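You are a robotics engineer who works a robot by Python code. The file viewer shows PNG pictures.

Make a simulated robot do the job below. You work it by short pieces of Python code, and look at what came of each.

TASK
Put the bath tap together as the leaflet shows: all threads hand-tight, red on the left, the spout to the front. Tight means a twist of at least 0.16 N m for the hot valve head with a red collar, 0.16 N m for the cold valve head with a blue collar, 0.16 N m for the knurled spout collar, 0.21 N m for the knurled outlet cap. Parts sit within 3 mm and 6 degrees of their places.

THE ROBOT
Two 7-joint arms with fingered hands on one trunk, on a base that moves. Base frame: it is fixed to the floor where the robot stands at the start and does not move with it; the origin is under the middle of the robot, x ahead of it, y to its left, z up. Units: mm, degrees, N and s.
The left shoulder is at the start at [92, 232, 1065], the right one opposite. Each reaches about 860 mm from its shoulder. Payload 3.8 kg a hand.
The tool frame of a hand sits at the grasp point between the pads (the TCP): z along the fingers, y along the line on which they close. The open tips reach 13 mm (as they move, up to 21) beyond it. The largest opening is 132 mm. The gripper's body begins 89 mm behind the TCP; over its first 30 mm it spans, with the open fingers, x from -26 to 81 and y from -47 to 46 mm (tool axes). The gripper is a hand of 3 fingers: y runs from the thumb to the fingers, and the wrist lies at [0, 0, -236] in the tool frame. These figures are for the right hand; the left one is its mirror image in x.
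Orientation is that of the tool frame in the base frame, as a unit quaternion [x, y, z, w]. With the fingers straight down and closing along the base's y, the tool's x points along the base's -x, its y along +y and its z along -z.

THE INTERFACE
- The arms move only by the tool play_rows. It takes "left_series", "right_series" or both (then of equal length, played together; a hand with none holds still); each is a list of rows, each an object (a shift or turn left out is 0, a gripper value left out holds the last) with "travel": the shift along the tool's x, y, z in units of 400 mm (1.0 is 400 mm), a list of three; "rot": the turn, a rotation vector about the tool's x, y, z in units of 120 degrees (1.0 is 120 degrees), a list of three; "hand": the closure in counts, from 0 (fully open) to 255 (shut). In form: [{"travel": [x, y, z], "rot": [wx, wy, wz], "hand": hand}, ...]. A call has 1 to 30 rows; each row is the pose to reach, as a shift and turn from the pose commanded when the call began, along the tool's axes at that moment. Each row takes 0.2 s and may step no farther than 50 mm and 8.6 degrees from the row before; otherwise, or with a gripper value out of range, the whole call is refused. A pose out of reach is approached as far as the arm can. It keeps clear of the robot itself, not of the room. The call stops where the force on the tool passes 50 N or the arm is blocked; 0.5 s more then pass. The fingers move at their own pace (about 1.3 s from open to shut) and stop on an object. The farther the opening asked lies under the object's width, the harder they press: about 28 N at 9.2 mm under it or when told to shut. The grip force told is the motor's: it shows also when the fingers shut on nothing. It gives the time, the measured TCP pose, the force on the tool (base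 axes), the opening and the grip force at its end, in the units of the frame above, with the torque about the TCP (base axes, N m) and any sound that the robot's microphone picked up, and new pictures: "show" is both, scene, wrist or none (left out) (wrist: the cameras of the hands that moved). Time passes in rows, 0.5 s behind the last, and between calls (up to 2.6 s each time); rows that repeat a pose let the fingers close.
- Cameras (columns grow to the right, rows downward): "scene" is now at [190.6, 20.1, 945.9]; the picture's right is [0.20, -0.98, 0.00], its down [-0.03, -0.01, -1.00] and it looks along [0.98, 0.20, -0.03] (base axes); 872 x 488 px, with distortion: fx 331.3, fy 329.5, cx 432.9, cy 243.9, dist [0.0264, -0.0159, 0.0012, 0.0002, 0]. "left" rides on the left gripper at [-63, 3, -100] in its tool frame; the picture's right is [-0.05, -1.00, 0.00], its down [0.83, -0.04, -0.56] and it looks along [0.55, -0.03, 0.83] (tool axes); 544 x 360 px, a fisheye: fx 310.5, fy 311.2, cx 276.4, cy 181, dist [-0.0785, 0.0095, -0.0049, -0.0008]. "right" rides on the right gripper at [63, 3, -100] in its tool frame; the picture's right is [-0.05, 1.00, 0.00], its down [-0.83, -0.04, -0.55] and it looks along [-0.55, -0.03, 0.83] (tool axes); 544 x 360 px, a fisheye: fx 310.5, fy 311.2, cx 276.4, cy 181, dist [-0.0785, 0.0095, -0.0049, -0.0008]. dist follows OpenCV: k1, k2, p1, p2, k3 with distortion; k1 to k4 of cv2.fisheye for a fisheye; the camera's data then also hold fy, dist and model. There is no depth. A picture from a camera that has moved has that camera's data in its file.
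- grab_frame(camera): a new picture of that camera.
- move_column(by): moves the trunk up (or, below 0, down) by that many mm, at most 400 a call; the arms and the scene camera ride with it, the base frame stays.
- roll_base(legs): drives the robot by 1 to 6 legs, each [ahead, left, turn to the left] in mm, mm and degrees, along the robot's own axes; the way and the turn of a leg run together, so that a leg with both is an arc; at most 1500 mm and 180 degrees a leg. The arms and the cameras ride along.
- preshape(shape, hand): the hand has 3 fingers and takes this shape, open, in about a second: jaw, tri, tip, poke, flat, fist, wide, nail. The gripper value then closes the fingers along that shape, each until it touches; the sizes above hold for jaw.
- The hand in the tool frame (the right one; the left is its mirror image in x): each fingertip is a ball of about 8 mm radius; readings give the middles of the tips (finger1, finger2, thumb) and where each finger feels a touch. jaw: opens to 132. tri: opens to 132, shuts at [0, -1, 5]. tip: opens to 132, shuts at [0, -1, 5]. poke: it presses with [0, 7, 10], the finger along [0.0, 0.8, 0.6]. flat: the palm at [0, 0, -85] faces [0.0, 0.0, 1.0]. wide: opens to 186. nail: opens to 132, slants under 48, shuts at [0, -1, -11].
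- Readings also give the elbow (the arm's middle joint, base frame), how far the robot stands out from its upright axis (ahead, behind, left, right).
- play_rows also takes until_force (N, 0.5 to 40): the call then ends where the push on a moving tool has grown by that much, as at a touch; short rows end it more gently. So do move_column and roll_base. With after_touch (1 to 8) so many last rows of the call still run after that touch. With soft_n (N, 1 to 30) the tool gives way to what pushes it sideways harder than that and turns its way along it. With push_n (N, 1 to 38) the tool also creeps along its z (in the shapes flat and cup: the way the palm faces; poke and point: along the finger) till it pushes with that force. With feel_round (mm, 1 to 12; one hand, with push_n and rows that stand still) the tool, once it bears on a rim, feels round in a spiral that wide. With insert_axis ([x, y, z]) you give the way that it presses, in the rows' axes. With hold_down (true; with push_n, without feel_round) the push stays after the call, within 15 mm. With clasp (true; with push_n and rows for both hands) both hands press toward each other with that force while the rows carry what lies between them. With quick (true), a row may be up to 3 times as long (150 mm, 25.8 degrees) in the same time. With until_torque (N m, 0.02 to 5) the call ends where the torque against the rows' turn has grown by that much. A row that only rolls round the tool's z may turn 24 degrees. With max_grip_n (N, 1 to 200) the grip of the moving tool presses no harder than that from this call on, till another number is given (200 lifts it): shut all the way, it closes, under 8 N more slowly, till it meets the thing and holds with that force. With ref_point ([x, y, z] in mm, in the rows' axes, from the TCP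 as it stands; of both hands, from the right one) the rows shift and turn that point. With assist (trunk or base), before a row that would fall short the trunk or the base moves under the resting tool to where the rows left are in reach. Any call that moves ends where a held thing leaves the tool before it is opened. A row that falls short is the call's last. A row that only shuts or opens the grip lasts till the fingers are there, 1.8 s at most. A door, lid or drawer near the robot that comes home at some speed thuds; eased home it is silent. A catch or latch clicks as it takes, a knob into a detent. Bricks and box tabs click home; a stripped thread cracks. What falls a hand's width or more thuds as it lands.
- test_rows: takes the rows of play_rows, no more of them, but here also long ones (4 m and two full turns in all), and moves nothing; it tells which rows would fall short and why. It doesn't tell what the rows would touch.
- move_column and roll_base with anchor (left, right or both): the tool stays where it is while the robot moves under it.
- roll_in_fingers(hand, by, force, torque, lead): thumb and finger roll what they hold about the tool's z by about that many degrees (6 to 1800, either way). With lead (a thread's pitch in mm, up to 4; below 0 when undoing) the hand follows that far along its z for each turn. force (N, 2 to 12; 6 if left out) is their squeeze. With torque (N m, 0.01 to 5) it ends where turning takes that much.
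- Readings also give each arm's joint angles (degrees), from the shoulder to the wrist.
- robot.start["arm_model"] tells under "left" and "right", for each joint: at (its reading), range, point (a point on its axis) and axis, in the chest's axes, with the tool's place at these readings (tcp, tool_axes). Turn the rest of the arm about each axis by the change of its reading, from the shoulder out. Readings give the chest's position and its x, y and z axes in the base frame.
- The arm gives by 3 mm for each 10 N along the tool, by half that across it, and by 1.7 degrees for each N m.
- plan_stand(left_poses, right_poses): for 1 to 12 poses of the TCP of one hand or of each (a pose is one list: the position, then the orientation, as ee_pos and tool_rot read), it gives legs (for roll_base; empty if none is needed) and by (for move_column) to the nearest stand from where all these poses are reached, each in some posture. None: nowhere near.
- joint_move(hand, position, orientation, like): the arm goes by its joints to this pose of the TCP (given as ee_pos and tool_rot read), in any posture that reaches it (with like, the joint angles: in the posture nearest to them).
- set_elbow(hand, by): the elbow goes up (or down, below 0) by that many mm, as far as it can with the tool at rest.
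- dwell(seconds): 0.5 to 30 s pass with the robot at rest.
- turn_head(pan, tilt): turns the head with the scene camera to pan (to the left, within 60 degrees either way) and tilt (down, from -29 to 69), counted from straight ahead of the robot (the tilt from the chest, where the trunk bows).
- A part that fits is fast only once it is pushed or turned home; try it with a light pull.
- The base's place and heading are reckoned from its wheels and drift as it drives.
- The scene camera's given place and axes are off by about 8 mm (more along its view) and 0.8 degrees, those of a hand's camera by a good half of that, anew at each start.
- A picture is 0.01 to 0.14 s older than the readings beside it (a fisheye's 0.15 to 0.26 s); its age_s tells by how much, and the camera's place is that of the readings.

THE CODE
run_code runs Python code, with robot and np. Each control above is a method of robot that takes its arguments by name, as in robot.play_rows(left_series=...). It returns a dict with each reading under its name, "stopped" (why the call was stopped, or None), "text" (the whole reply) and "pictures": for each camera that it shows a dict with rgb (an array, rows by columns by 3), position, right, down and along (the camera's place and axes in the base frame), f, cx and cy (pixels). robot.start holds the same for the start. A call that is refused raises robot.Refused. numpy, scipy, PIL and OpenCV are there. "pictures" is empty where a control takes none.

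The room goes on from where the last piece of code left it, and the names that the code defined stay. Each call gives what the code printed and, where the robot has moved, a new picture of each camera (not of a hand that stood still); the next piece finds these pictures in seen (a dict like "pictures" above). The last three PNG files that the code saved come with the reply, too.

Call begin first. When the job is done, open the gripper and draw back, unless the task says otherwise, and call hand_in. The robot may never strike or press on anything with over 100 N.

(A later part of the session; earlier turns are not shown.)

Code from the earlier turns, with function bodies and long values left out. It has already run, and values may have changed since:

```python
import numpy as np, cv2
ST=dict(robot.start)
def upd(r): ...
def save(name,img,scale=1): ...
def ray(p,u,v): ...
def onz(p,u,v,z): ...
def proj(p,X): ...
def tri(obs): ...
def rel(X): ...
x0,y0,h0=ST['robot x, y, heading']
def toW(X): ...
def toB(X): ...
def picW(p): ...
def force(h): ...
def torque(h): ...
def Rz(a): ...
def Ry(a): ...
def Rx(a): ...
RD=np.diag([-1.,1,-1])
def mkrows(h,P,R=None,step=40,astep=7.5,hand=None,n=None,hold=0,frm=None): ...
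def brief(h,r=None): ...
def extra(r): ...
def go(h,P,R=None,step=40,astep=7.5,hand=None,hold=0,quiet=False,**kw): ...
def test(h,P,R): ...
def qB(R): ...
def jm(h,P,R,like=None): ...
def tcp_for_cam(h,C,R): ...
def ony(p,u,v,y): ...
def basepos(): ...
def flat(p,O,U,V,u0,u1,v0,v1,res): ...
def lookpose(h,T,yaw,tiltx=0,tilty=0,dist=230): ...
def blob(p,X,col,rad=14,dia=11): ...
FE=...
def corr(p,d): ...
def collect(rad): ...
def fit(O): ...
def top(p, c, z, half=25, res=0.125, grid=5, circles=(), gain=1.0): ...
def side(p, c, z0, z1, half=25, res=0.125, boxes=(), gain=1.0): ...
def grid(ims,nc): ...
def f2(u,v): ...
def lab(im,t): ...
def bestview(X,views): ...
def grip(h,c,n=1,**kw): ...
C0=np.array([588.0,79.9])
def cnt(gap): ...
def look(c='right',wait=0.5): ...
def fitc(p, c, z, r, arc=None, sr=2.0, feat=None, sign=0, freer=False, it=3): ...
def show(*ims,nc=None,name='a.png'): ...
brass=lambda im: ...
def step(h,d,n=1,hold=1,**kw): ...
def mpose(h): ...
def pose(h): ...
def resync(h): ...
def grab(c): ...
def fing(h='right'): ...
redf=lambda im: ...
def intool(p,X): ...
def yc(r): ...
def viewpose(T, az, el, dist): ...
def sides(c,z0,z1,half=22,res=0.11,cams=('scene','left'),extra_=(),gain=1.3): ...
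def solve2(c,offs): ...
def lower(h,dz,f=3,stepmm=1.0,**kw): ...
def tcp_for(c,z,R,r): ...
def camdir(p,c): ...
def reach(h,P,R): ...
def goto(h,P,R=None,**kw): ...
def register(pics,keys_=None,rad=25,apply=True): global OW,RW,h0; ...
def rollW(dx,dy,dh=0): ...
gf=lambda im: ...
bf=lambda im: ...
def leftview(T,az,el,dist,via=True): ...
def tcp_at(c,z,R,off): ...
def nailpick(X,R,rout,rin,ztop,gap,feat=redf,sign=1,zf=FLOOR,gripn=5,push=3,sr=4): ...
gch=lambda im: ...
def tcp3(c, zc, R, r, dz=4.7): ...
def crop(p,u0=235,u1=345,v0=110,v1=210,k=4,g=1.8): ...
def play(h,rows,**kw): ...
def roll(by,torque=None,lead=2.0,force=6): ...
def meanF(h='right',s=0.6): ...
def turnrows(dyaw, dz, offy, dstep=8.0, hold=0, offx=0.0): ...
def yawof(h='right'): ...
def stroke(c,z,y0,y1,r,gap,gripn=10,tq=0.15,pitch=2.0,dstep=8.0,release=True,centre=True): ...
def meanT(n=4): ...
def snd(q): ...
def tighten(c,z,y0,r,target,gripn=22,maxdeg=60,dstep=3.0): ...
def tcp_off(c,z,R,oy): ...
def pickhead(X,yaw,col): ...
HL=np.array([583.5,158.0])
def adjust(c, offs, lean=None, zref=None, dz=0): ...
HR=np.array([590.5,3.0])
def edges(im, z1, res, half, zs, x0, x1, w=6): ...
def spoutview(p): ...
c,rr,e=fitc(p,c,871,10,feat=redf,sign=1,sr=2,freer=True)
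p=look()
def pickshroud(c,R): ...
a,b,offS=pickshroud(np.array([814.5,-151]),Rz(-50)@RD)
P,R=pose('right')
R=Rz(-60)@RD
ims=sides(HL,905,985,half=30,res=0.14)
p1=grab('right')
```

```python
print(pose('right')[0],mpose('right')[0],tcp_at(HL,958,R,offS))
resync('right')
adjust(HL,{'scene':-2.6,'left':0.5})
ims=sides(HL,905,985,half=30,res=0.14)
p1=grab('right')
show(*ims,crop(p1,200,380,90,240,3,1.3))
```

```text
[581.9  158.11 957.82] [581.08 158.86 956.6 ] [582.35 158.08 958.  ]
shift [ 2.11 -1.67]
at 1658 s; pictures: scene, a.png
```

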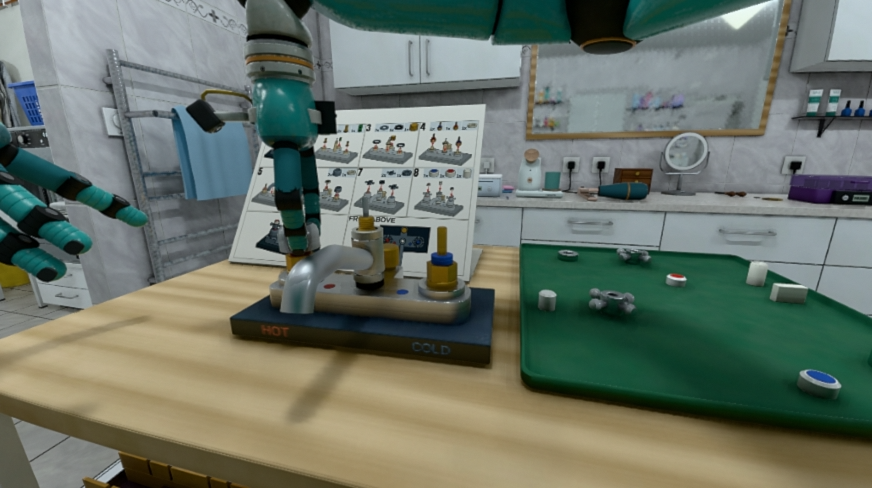

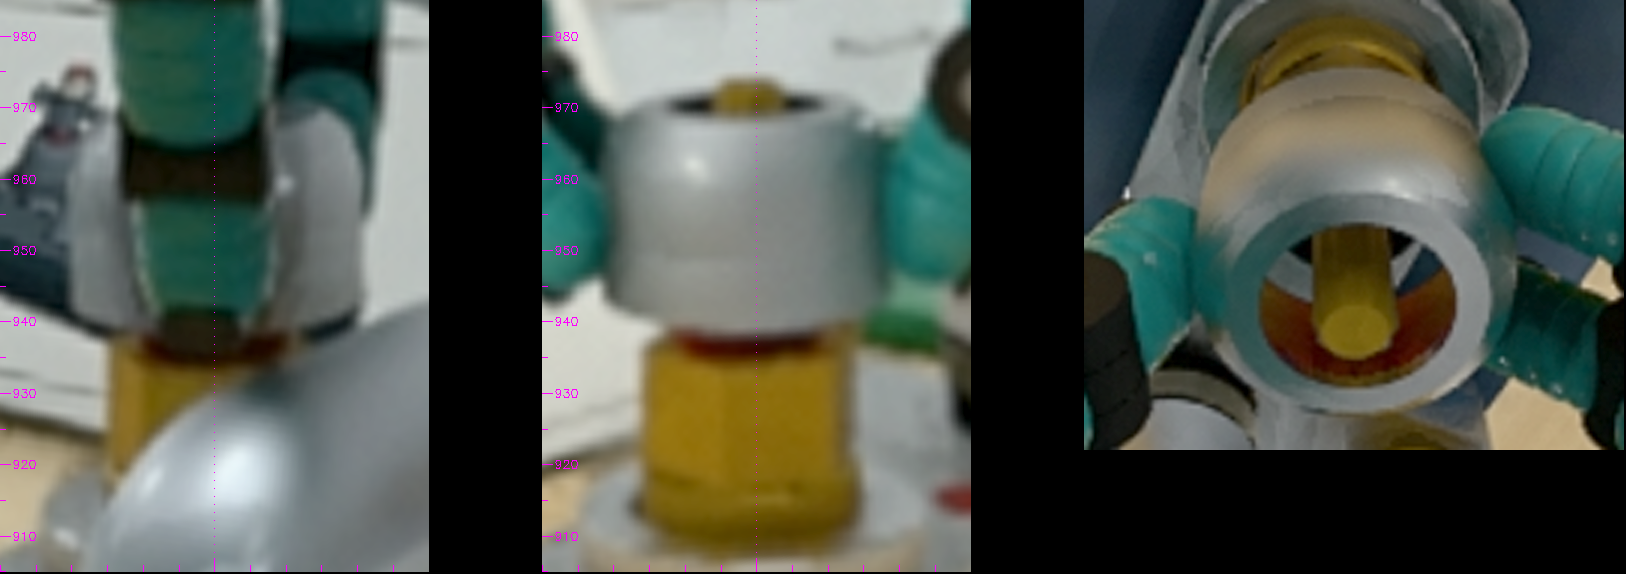

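```python
adjust(HL,{'scene':0,'left':-0.4})
r=lower('right',16,f=3,stepmm=0.8);print(meanF())
ims0=sides(HL,905,985,half=30,res=0.16)
if not r['stopped']:
    r=lower('right',16,f=3,stepmm=0.6);print(meanF())
ims=sides(HL,905,985,half=30,res=0.16)
p1=grab('right')
show(*ims0,*ims,crop(p1,200,380,90,240,2,1.3))
```

```text
shift [-0.32 -0.24]
lower: from 958.1 to 942.7 (aim 942.1) F [ 0.33 -0.42 -0.3 ] T [ 0.03  0.01 -0.01] gap 33.0 | None
[ 0.04  0.24 -0.85]
lower: from 942.7 to 935.4 (aim 926.7) F [-1.1   3.51 -0.6 ] T [0.01 0.   0.03] gap 32.9 | stopped in row 17 (right hand): the force on the tool changed by as much as was asked; the commanded pose now lies on the row's line, as far along as the tool got
[-0.49  2.61  0.17]
at 1669 s; pictures: scene, right, a.png
```

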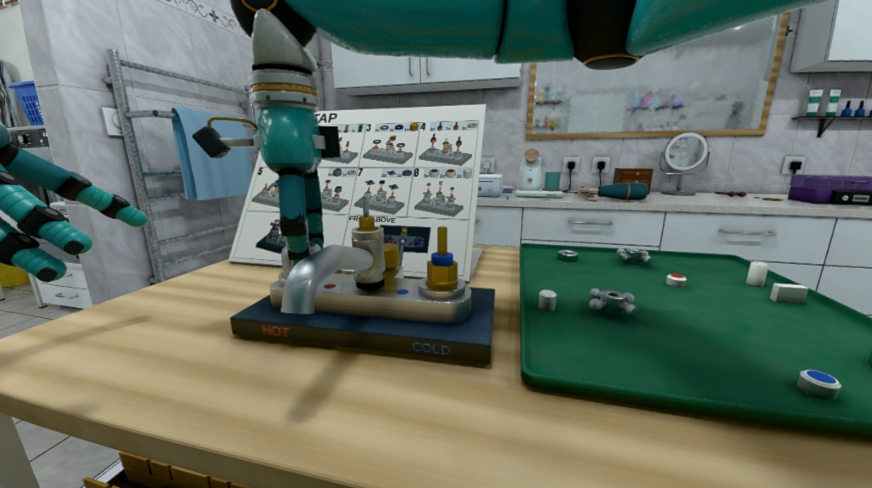

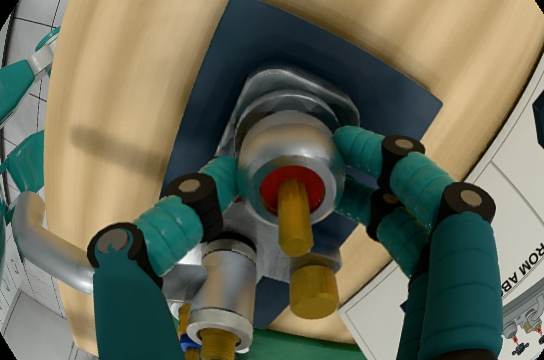

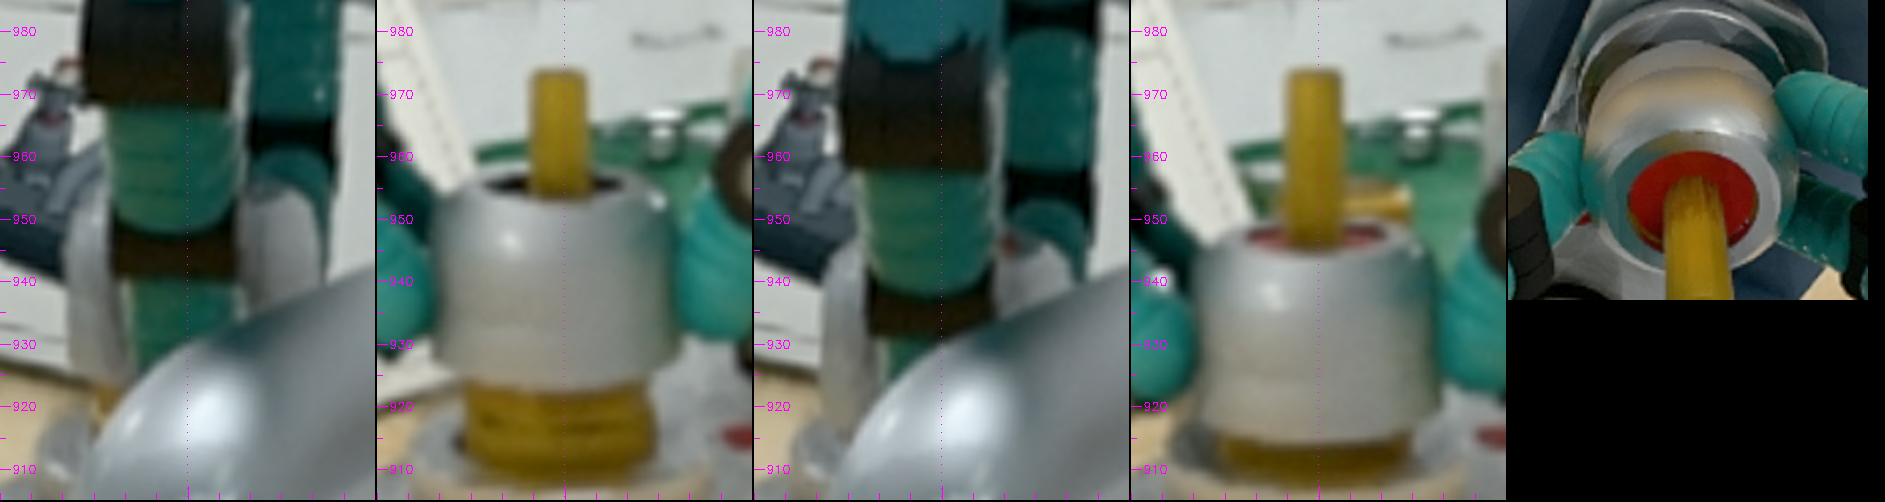

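```python
resync('right');step('right',[-0.2,0.9,0]);print(meanF())
r=lower('right',9,f=3.5,stepmm=0.5);print(meanF())
ims=sides(HL,905,985,half=30,res=0.14)
p1=grab('right')
show(*ims,crop(p1,200,380,90,240,3,1.3))
```

```text
[-0.21  1.19  0.05]
lower: from 935.4 to 930.1 (aim 926.4) F [0.27 0.07 0.3 ] T [ 0.03  0.03 -0.01] gap 32.9 | stopped in row 17 (right hand): the force on the tool changed by as much as was asked; the commanded pose now lies on the row's line, as far along as the tool got
[0.01 0.41 0.92]
at 1675 s; pictures: scene, right, a.png
```

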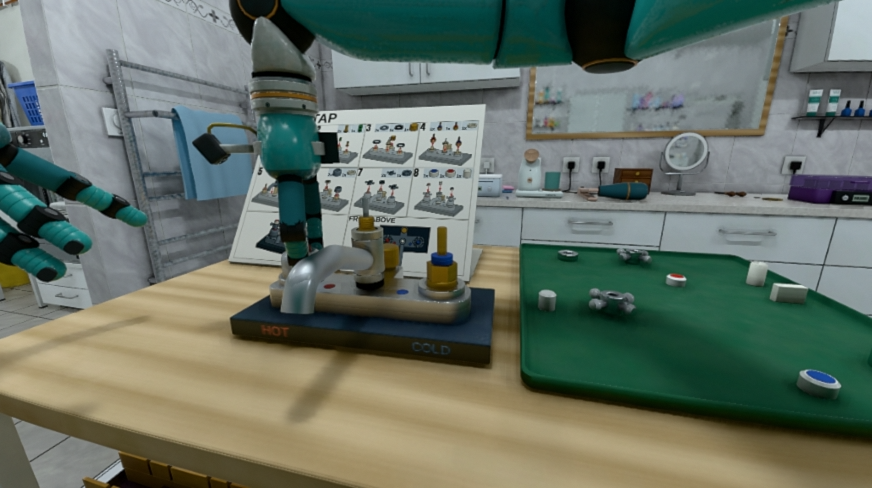

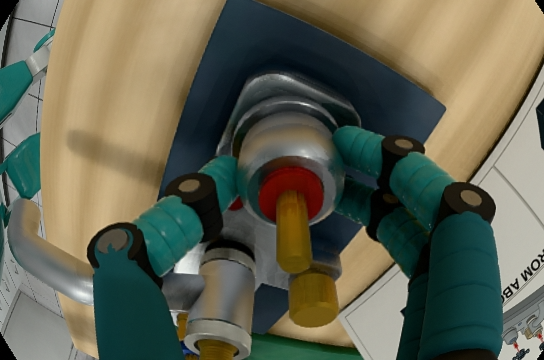

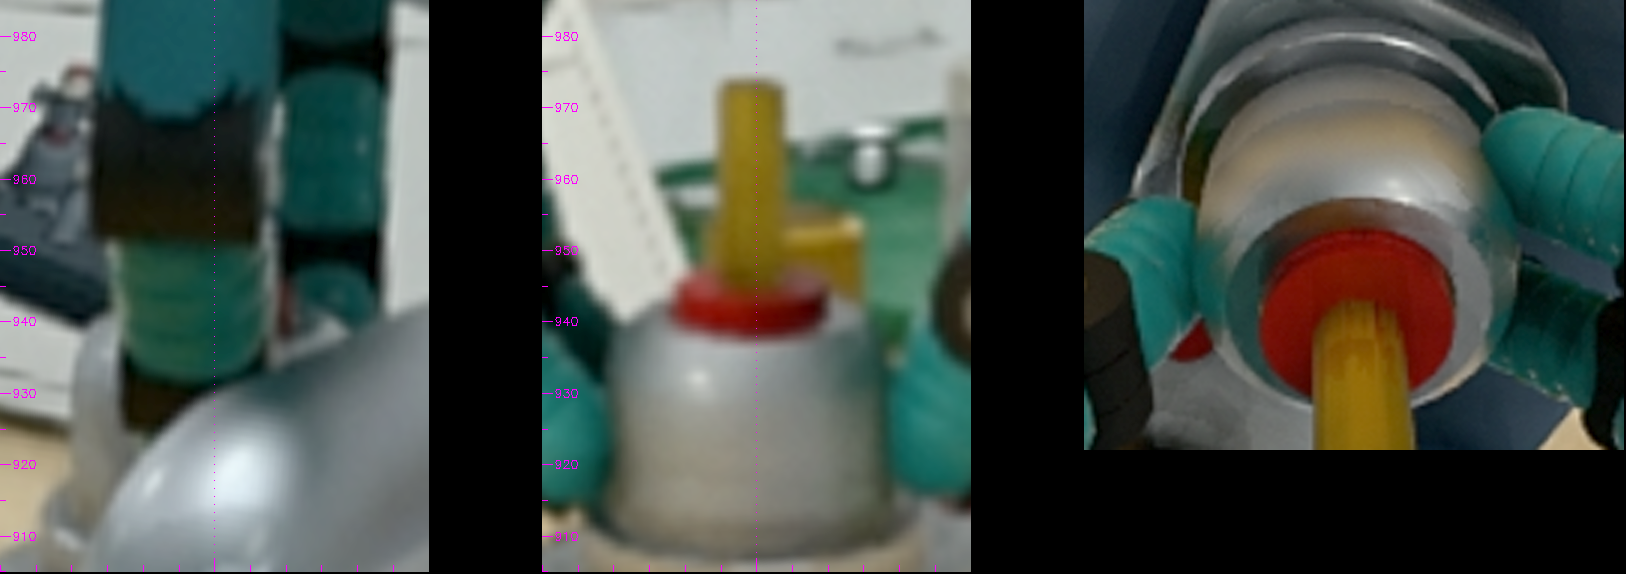

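```python
resync('right')
r=grip('right',cnt(50),2);extra(r)
P,R=pose('right')
go('right',[P[0],P[1],1035],step=10,until_force=5,quiet=True)
ims=sides(HL,905,985,half=30,res=0.16)
show(*ims)
for az,el,d in ((135,22,300),(130,22,310),(125,20,320)):
    P,R=viewpose([HR[0],HR[1],950],az,el,d)
    print(az,el,P.round(),[(P+R@np.array(t)).round() for t in ST['left_fingertips']],reach('left',P,R))
```

```text
>> left_mean force: [-0.1, -0.11, -0.09] | right_mean force: [-0.25, -0.01, 0.17] | right joints allow a turn about the tool's z of: [90.0, -240.0] | stops so far: 1
135 22 [ 466.  119. 1016.] [array([ 410.,   71., 1005.]), array([ 424.,   58., 1019.]), array([ 521.,  170., 1013.])] (True, 'every row is in reach')
130 22 [ 471.  136. 1020.] [array([ 410.,   93., 1008.]), array([ 423.,   79., 1022.]), array([ 530.,  182., 1016.])] (True, 'every row is in reach')
125 20 [ 476.  155. 1017.] [array([ 412.,  118., 1005.]), array([ 423.,  103., 1020.]), array([ 539.,  196., 1013.])] (True, 'every row is in reach')
at 1682 s; pictures: scene, right, a.png
```

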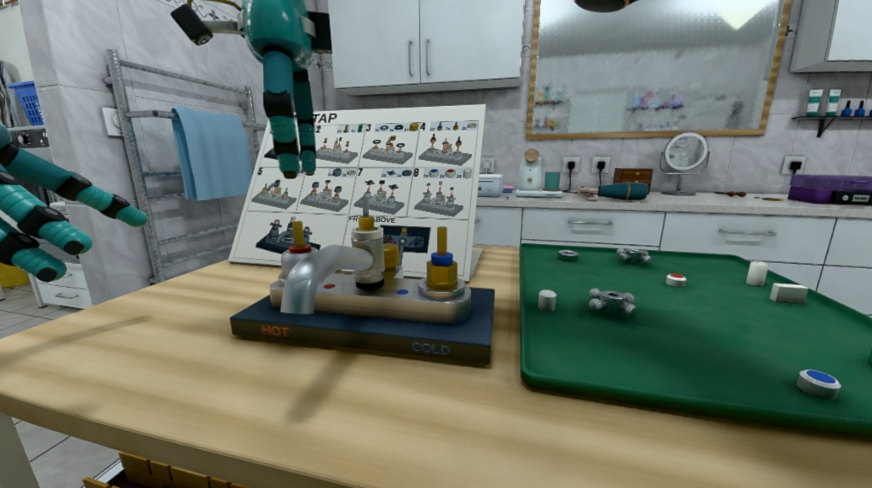

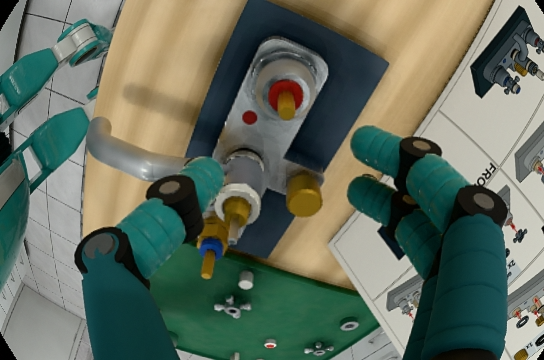

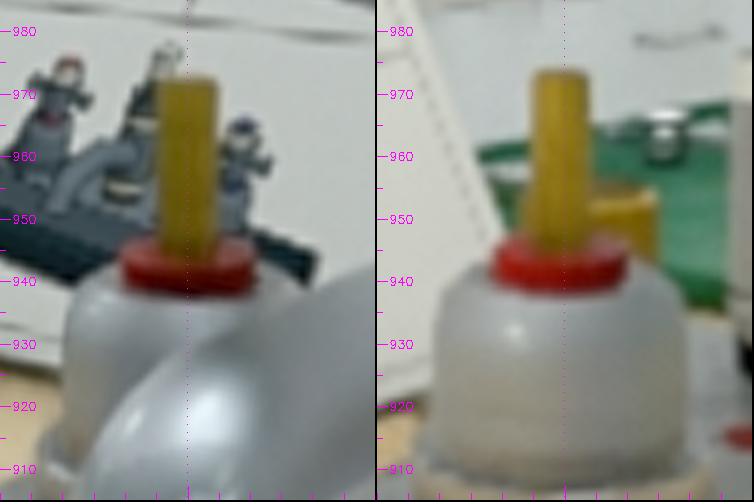

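```python
X=np.array([609,-388.]);R=Rz(-60)@RD
goto('right',[600,-200,1035],R,step=35)
goto('right',[X[0],X[1],960],R,step=30)
leftview([HR[0],HR[1],950],130,22,310)
goto('right',[X[0],X[1],925],R,step=12)
p=look()
c,rr,e=fitc(p,X,889,11.7,sr=5);c,rr,e=fitc(p,c,889,11.7,sr=2,freer=True);print(c,rr,e)
show(top(p,c,889,half=60,res=0.25,circles=(20,11.7),gain=1.2))
```

```text
Traceback (most recent call last):
  File "code175", line 3, in <module>
    goto('right',[X[0],X[1],960],R,step=30)
    ~~~~^^^^^^^^^^^^^^^^^^^^^^^^^^^^^^^^^^^
  File "code46", line 9, in goto
    if not ok: raise Exception(t)
               ^^^^^^^^^^^^^^^^^^
Exception: right hand would fall short: row 6, 7, 8 (row 6: joint 2 at its end (1 is at the shoulder); short by 18.0 mm and 0.0 degrees; another posture of the arm reaches the last pose; with assist the robot looks for a place from which the rows are in reach)
at 1685 s; pictures: scene, right
```

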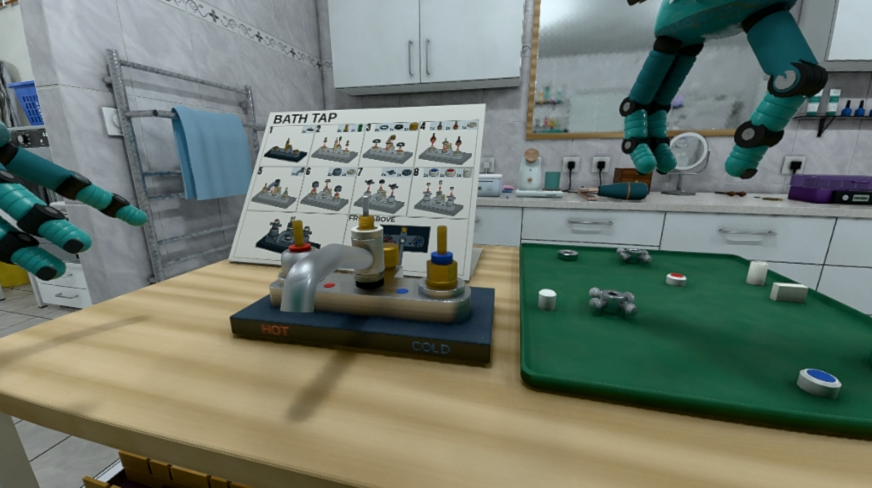

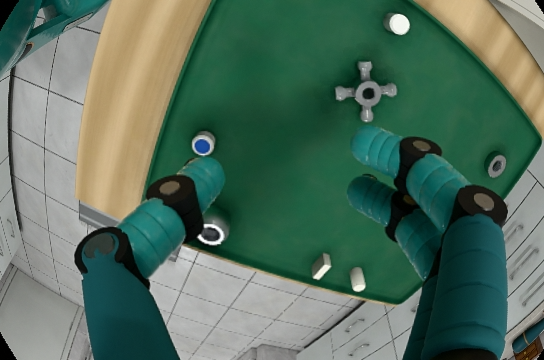

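```python
print(ST['right_joint angles'],toW(ST['right_elbow']))
print([ (j.get('range')) for j in robot.start['arm_model']['right']['joints']] if 'joints' in robot.start['arm_model']['right'] else robot.start['arm_model']['right'].keys())
for yaw in (-90,-60,-30,0):
    for z in (930,880):
        print(yaw,z,reach('right',[X[0],X[1],z],Rz(yaw)@RD)[1][:150])
```

```text
[88.0, 123.5, -58.4, 134.2, 116.7, -86.7, 55.9] [ 552.16 -497.69 1279.  ]
dict_keys(['at', 'range', 'point', 'axis', 'slides', 'tcp', 'tool_axes'])
-90 930 right hand would fall short: row 6, 7, 8 (row 6: joint 2 at its end (1 is at the shoulder); short by 13.0 mm and 2.0 degrees; another posture of the a
-90 880 every row is in reach
-60 930 right hand would fall short: row 6, 7, 8 (row 6: joint 2 at its end (1 is at the shoulder); short by 13.0 mm and 0.0 degrees; another posture of the a
-60 880 every row is in reach
-30 930 right hand would fall short: row 6, 7, 8 (row 6: joint 2 at its end (1 is at the shoulder); short by 14.0 mm and 2.0 degrees; another posture of the a
-30 880 every row is in reach
0 930 right hand would fall short: row 6, 7, 8 (row 6: joint 2 at its end (1 is at the shoulder); short by 14.0 mm and 4.0 degrees; another posture of the a
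0 880 every row is in reach
at 1685 s; pictures: scene
```

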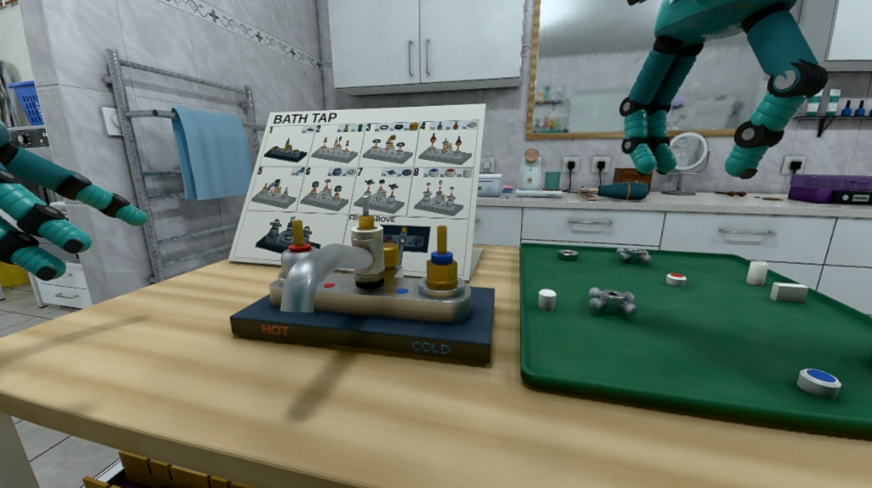

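```python
print(robot.start['arm_model']['right']['range'])
goto('right',[640,-250,945],R,step=25)
print(ST['right_joint angles'],toW(ST['right_elbow']))
for z in (945,930,905,880): print(z,reach('right',[X[0],X[1],z],R)[1][:150])
```

```text
[[-66.0, 170.0], [-23.0, 147.0], [-147.0, 147.0], [2.0, 144.0], [-164.0, 164.0], [-115.0, 115.0], [-172.0, 172.0]]
[80.0, 128.9, -76.7, 133.4, 104.7, -68.2, 43.5] [ 532.15 -508.47 1282.8 ]
945 right hand would fall short: row 6, 7, 8 (row 6: joint 2 at its end (1 is at the shoulder); short by 9.0 mm and 0.0 degrees; another posture of the ar
930 right hand would fall short: row 7, 8 (row 7: joint 2 at its end (1 is at the shoulder); short by 21.0 mm and 0.0 degrees; another posture of the arm 
905 right hand would fall short: row 8 (row 8: joint 2 at its end (1 is at the shoulder); short by 19.0 mm and 0.0 degrees; another posture of the arm rea
880 every row is in reach
at 1688 s; pictures: scene, right
```

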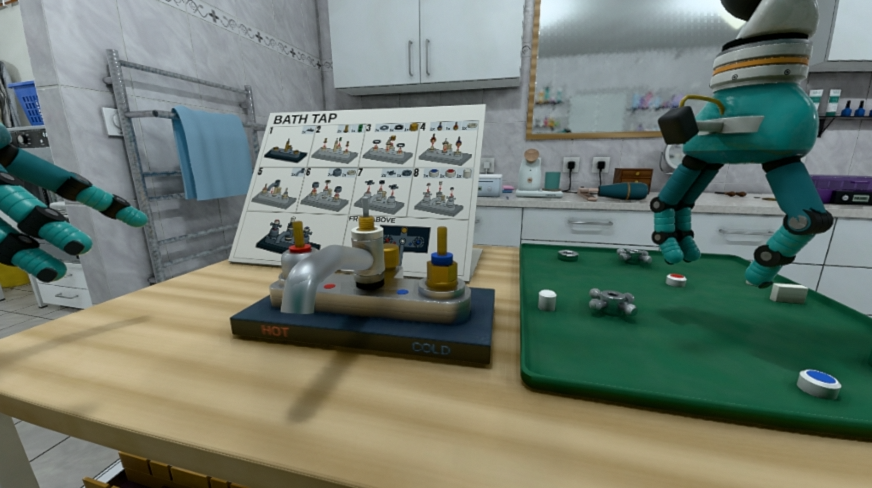

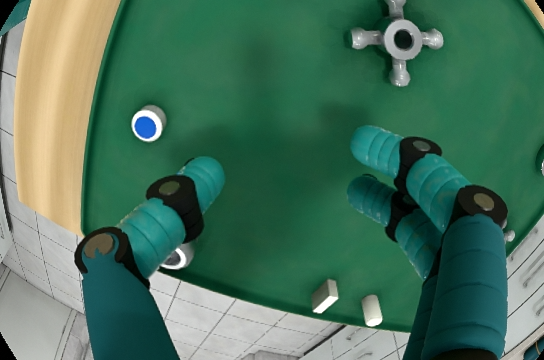

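```python
r=upd(robot.set_elbow(hand='right',by=-90));extra(r);resync('right');print(pose('right')[0])
print(ST['right_joint angles'],toW(ST['right_elbow']))
for z in (945,930,905,880): print(z,reach('right',[X[0],X[1],z],R)[1][:150])
```

```text
>> stops so far: 1
[ 639.84 -250.    944.8 ]
[131.5, 131.6, -117.5, 133.0, 94.3, -86.3, 46.3] [ 540.79 -533.01 1198.7 ]
945 right hand would fall short: row 6, 7, 8 (row 6: joint 2 at its end (1 is at the shoulder); short by 9.0 mm and 0.0 degrees; another posture of the ar
930 right hand would fall short: row 7, 8 (row 7: joint 2 at its end (1 is at the shoulder); short by 21.0 mm and 0.0 degrees; another posture of the arm 
905 right hand would fall short: row 8 (row 8: joint 2 at its end (1 is at the shoulder); short by 19.0 mm and 0.0 degrees; another posture of the arm rea
880 every row is in reach
at 1690 s; pictures: scene
```

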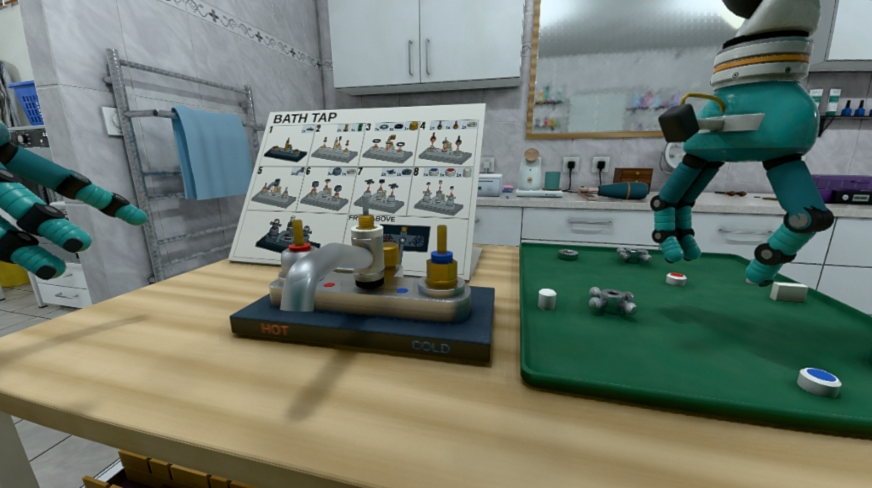

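```python
print(robot.test_rows(right_series=mkrows('right',[X[0],X[1],930],R,n=8))['text'][:900])
for (x,y) in ((609,-388),(609,-360),(630,-388),(565,-294)):
    print((x,y),[(z,reach('right',[x,y,z],R)[0]) for z in (875,880,890,900,910,920,935)])
for ax,ang in (('Ry',10),('Ry',20),('Rx',-10),('Rx',-20)):
    Q=(Ry(ang) if ax=='Ry' else Rx(ang))@R
    print(ax,ang,Q[:,2].round(2),[(z,reach('right',[X[0],X[1],z],Q)[0]) for z in (880,900,915,935)])
```

```text
right hand would fall short: row 7, 8 (row 7: joint 2 at its end (1 is at the shoulder); short by 21.0 mm and 0.0 degrees; another posture of the arm reaches the last pose; with assist the robot looks for a place from which the rows are in reach)
right fingertips at the last pose, as now bent (base frame): [[777.0, 347.0, 924.0], [757.0, 359.0, 924.0], [801.0, 411.0, 925.0]]
(609, -388) [(875, True), (880, True), (890, True), (900, False), (910, False), (920, False), (935, False)]
(609, -360) [(875, True), (880, True), (890, True), (900, True), (910, True), (920, False), (935, False)]
(630, -388) [(875, True), (880, True), (890, True), (900, True), (910, True), (920, False), (935, False)]
(565, -294) [(875, False), (880, False), (890, False), (900, False), (910, False), (920, False), (935, False)]
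Ry 10 [-0.17  0.   -0.98] [(880, True), (900, True), (915, True), (935, True)]
Ry 20 [-0.34  0.   -0.94] [(880, True), (900, True), (915, True), (935, True)]
Rx -10 [ 0.   -0.17 -0.98] [(880, True), (900, True), (915, True), (935, True)]
Rx -20 [ 0.   -0.34 -0.94] [(880, True), (900, True), (915, True), (935, True)]
at 1690 s; pictures: scene
```

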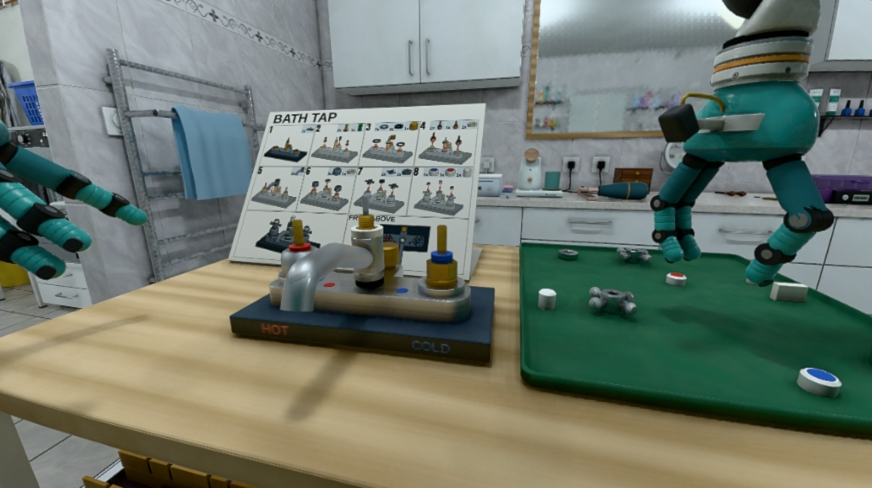

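```python
print(FE.keys())
goto('right',[680,-250,985],R,step=25)
upd(robot.dwell(seconds=0.5))
x0=register([grab('scene')],apply=False);x0r=register([grab('right')],apply=False)
print(ST['robot x, y, heading'],h0)
r=upd(robot.roll_base(legs=[[-47,70,-8]]));extra(r)
print(ST['robot x, y, heading'],toW([*ST['robot x, y, heading'][:2],0]))
resync('right');resync('left');upd(robot.dwell(seconds=0.6))
x1=register([grab('scene')],apply=False);x1r=register([grab('right')],apply=False)
```

```text
dict_keys(['rdot', 'bdot', 'bbtn', 'rbtn'])
shift [-0.58 -0.24  0.22] [('rdot', array([-0.1, -0.1])), ('bdot', array([ 0.2, -0. ])), ('rbtn', array([-0.1,  0.3]))]
shift [-0.1  -0.44 -0.08] [('bbtn', array([ 0., -0.]))]
[1308.0, 437.4, -99.9] -150.17951632801797
  >> stops so far: 1
[1385.8, 468.6, -107.6] [  42.7  -162.68    0.  ]
shift [0.15 0.75 0.14] [('rdot', array([-1.1, -0.4])), ('bdot', array([ 0.5, -0.5])), ('bbtn', array([ 0.3, -0.2])), ('rbtn', array([ 0. , -0.1]))]
shift [-0.13  1.14  0.14] [('bbtn', array([0.2, 0.1])), ('rbtn', array([-0.5, -0.2]))]
at 1695 s; pictures: scene, right, left
```

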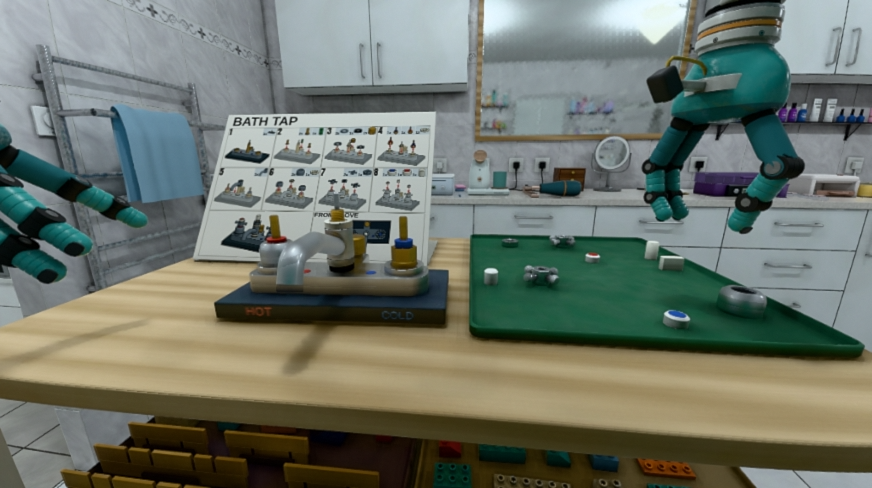

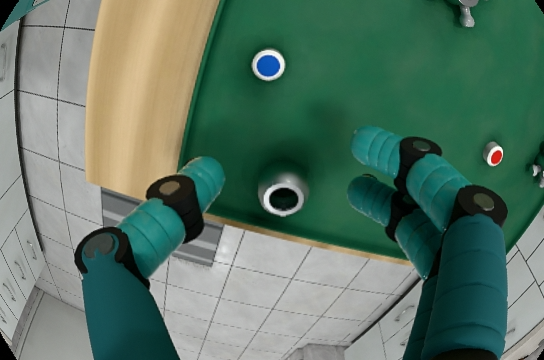

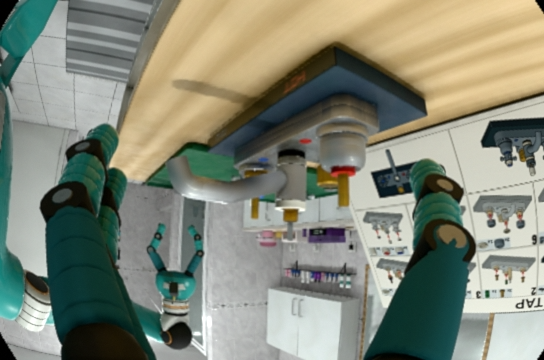

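```python
x1=register([grab('scene'),grab('right')],apply=True)
print(pose('right')[0],ST['right_joint angles'],toW(ST['right_elbow']))
for nm,(x,y),zs in (('shroud',(609,-388),(880,930,960)),('bbtn',(565,-294),(865,930)),('hfar',(886,-259),(880,930)),('collar',(882,-157),(865,930)),('HL',HL[:2],(950,1035)),('post',C0[:2],(980,1035))):
    print(nm,[(z,reach('right',[x,y,z],R)[0]) for z in zs])
for T,az,el,d in (([HR[0],HR[1],950],130,22,310),([HL[0],HL[1],960],130,12,275),([C0[0],C0[1],985],128,10,290)):
    P_,R_=viewpose(T,az,el,d);print(reach('left',P_,R_))
```

```text
shift [-0.04  1.01  0.12] [('rdot', array([-1.5, -0.4])), ('bdot', array([ 0.2, -0.5])), ('bbtn', array([ 0.1, -0.1])), ('rbtn', array([ 0.1, -0.1])), ('bbtn', array([0.2, 0.2])), ('rbtn', array([-0.5, -0.1]))]
[ 581.95 -310.43  983.6 ] [135.8, 128.2, -115.4, 123.4, 98.4, -92.3, 40.9] [ 422.02 -561.31 1204.6 ]
shroud [(880, True), (930, True), (960, True)]
bbtn [(865, True), (930, True)]
hfar [(880, False), (930, False)]
collar [(865, False), (930, False)]
HL [(950, True), (1035, True)]
post [(980, True), (1035, True)]
(True, 'every row is in reach')
(True, 'every row is in reach')
(True, 'every row is in reach')
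at 1695 s; pictures: scene
```

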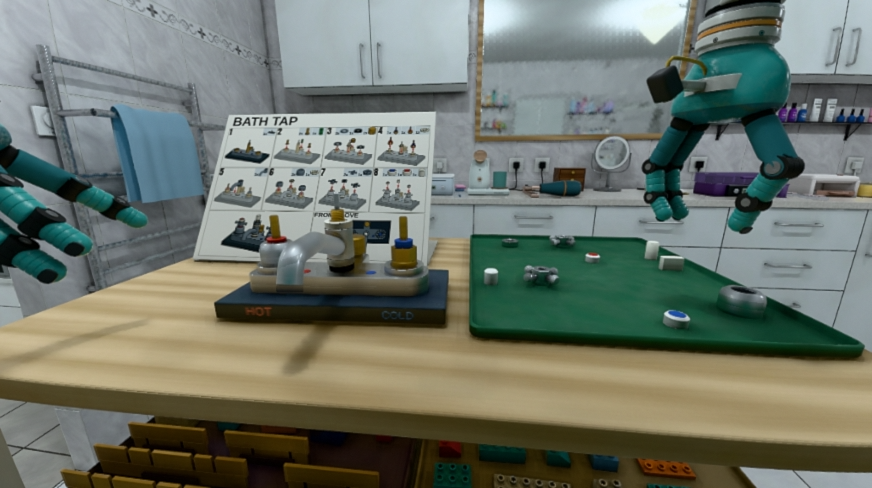

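```python
goto('right',[X[0],X[1],950],R,step=20)
goto('right',[X[0],X[1],925],R,step=12)
p=look()
c,rr,e=fitc(p,X,889,11.7,sr=5);c,rr,e=fitc(p,c,889,11.7,sr=2,freer=True);print(c,rr,e)
im=top(p,c,889,half=60,res=0.25,circles=(20,11.7),gain=1.2)
assert e<0.2 and abs(rr-11.7)<0.4
a,b,offS=pickshroud(c,R)
show(im,a,b)
```

```text
[ 609.51 -387.97] 11.647046481608244 0.09173645279870828
shroud [ 609.23 -388.21] 0.0750339123713032
lower: from 888.0 to 880.2 (aim 880.4) F [ 0.35 -0.2   0.2 ] T [ 0.02 -0.03 -0.02] gap 54.1 | None
  gap 32.6 gf 8.0 tips [[11.4, 23.6, 5.9], [-12.7, 23.6, 4.6], [-1.1, -25.8, 3.4]] ['right_touch: [[9.6, 19.4, 6.3], [-9.1, 17.7, 4.9], [2.1, -20.2, 3.8]]']
  gap 32.5 gf 10.4 tips [[11.4, 23.6, 5.9], [-12.7, 23.6, 4.6], [-1.1, -25.8, 3.4]] ['right_touch: [[9.6, 17.8, 4.9], [-8.9, 16.6, 4.3], [2.3, -19.8, 4.5]]']
[-0.05  0.24 -1.14]
in tool [ 0.32  0.49 -8.7 ] 11.828428488025938 0.05387641333901193
at 1712 s; pictures: scene, right, a.png
```

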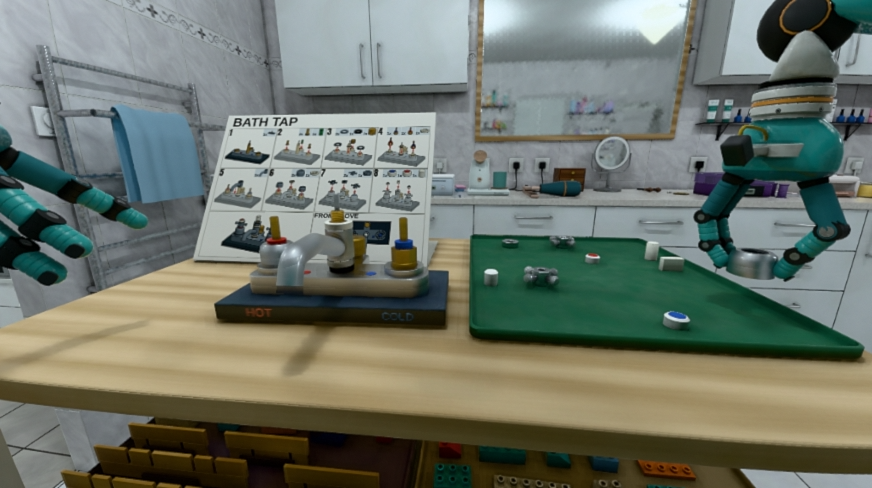

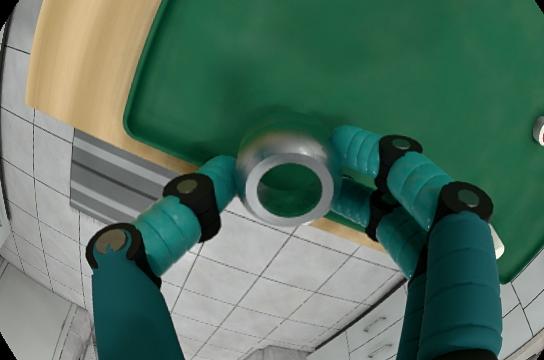

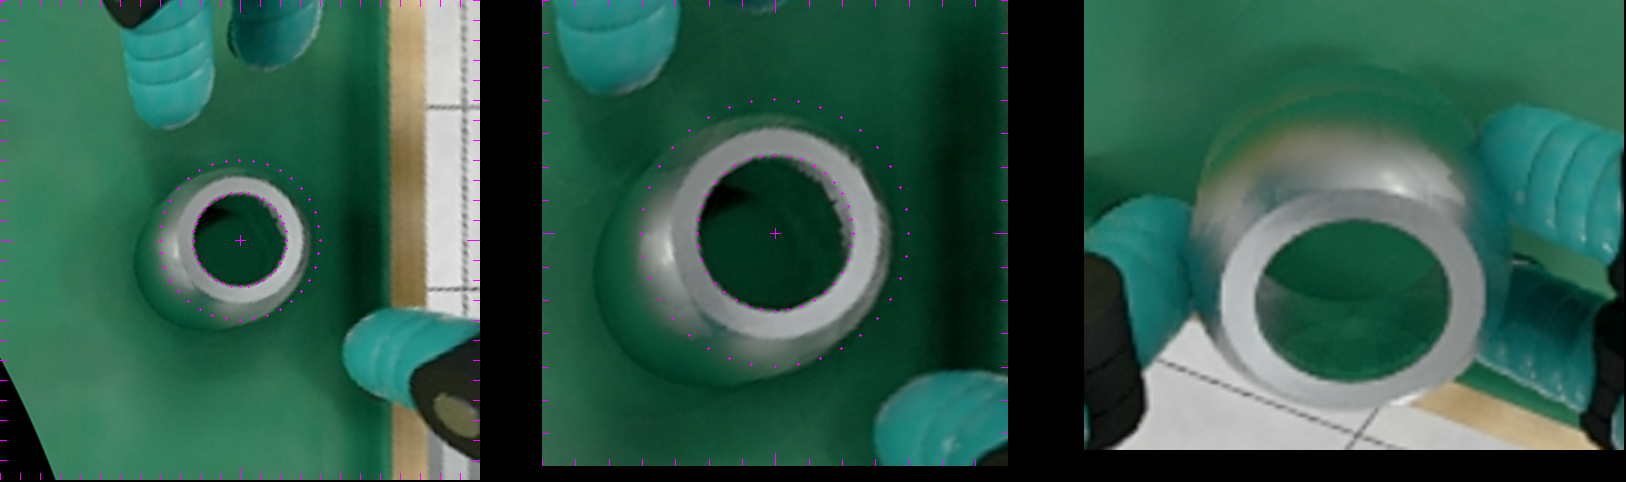

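```python
leftview([HR[0],HR[1],950],130,22,310)
goto('right',[600,-250,1005],R,step=25)
goto('right',tcp_at(HR,1005,R,offS),R,step=25)
goto('right',tcp_at(HR,994,R,offS),R,step=6);fing()
ims=sides(HR,925,1015,half=30,res=0.15)
p1=grab('right')
show(*ims,crop(p1,200,380,90,240,3,1.3))
```

```text
gap 32.5 gf 10.2 tips [[11.4, 23.6, 5.9], [-12.7, 23.6, 4.6], [-1.1, -25.8, 3.4]] ['right_touch: [[9.9, 18.8, 5.3], [-9.3, 16.6, 5.1], [2.2, -19.7, 3.7]]']
at 1727 s; pictures: scene, right, left, a.png
```

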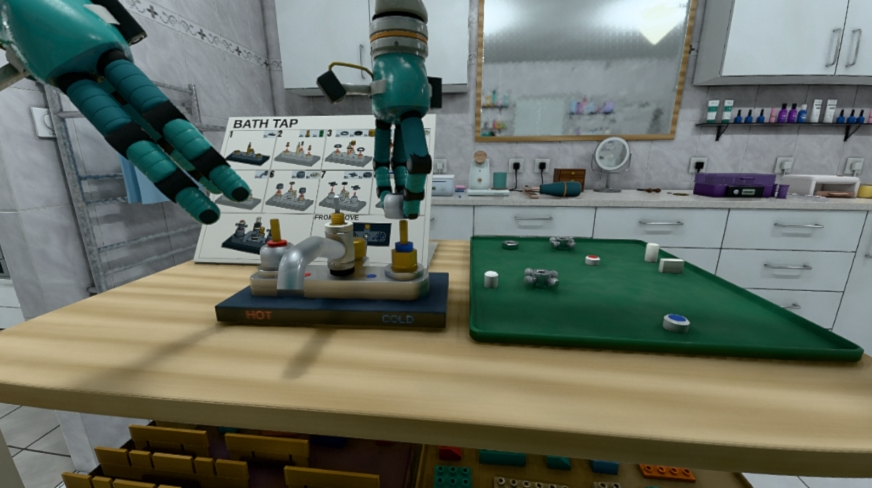

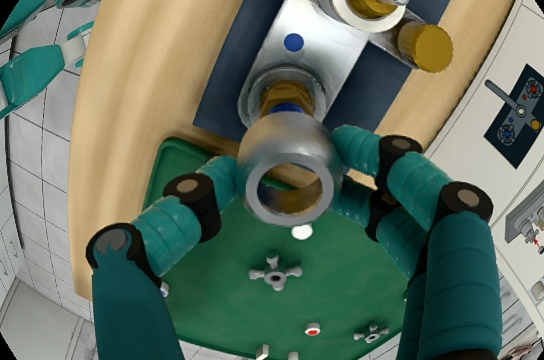

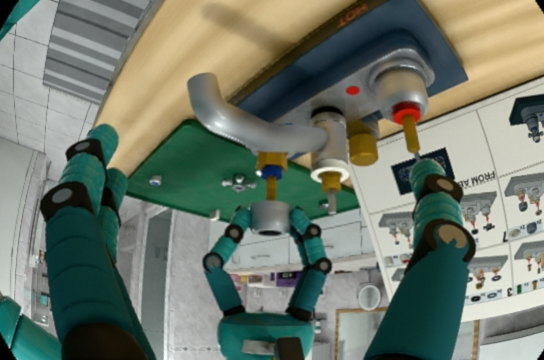

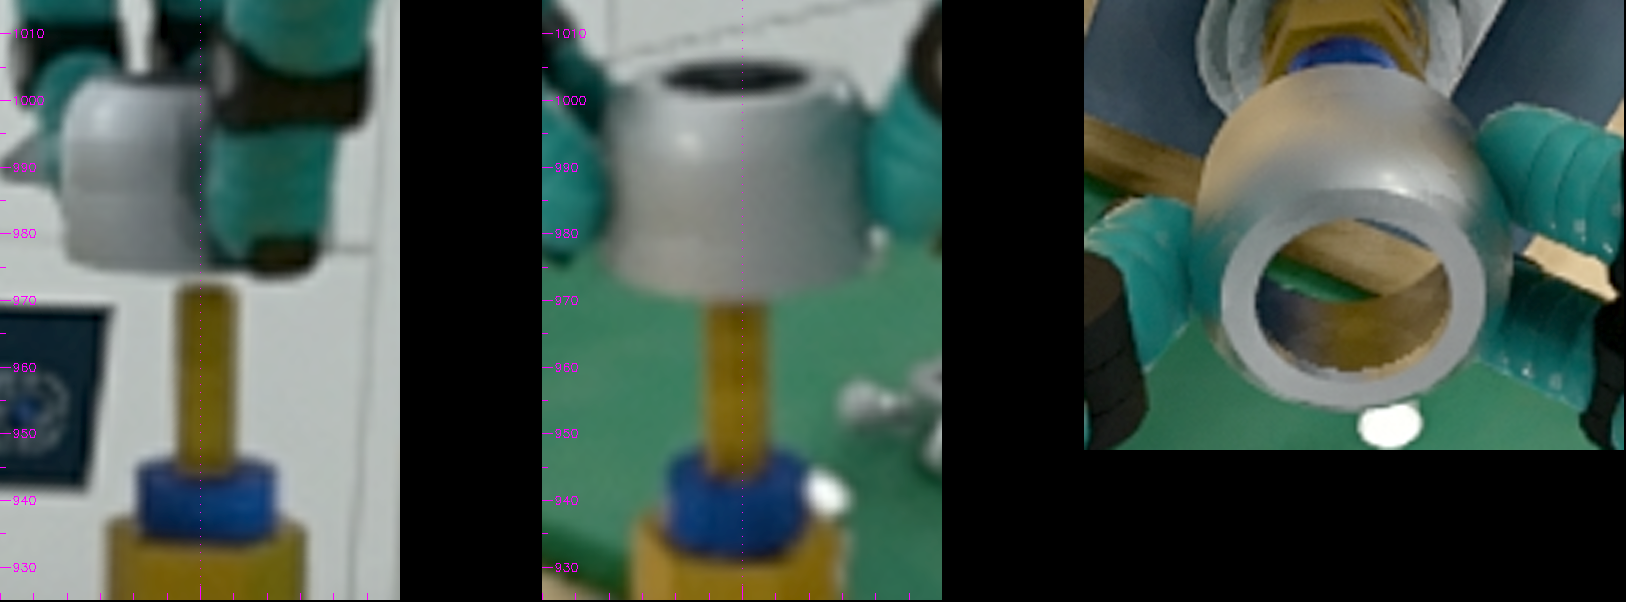

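```python
adjust(HR,{'scene':-1.3,'left':0.0})
r=lower('right',34,f=3,stepmm=2);fing()
ims=sides(HR,905,985,half=30,res=0.14)
p1=grab('right')
show(*ims,crop(p1,200,380,90,240,3,1.3))
```

```text
shift [ 0.97 -1.12]
lower: from 993.8 to 959.2 (aim 959.8) F [ 0.32 -0.65 -0.6 ] T [ 0.02  0.01 -0.01] gap 32.5 | None
  gap 32.5 gf 10.2 tips [[11.4, 23.6, 5.9], [-12.7, 23.6, 4.6], [-0.2, -25.5, 4.6]] ['right_touch: [[10.2, 18.2, 5.2], [-9.1, 18.2, 4.4], [2.0, -19.4, 3.6]]']
at 1732 s; pictures: scene, right, a.png
```

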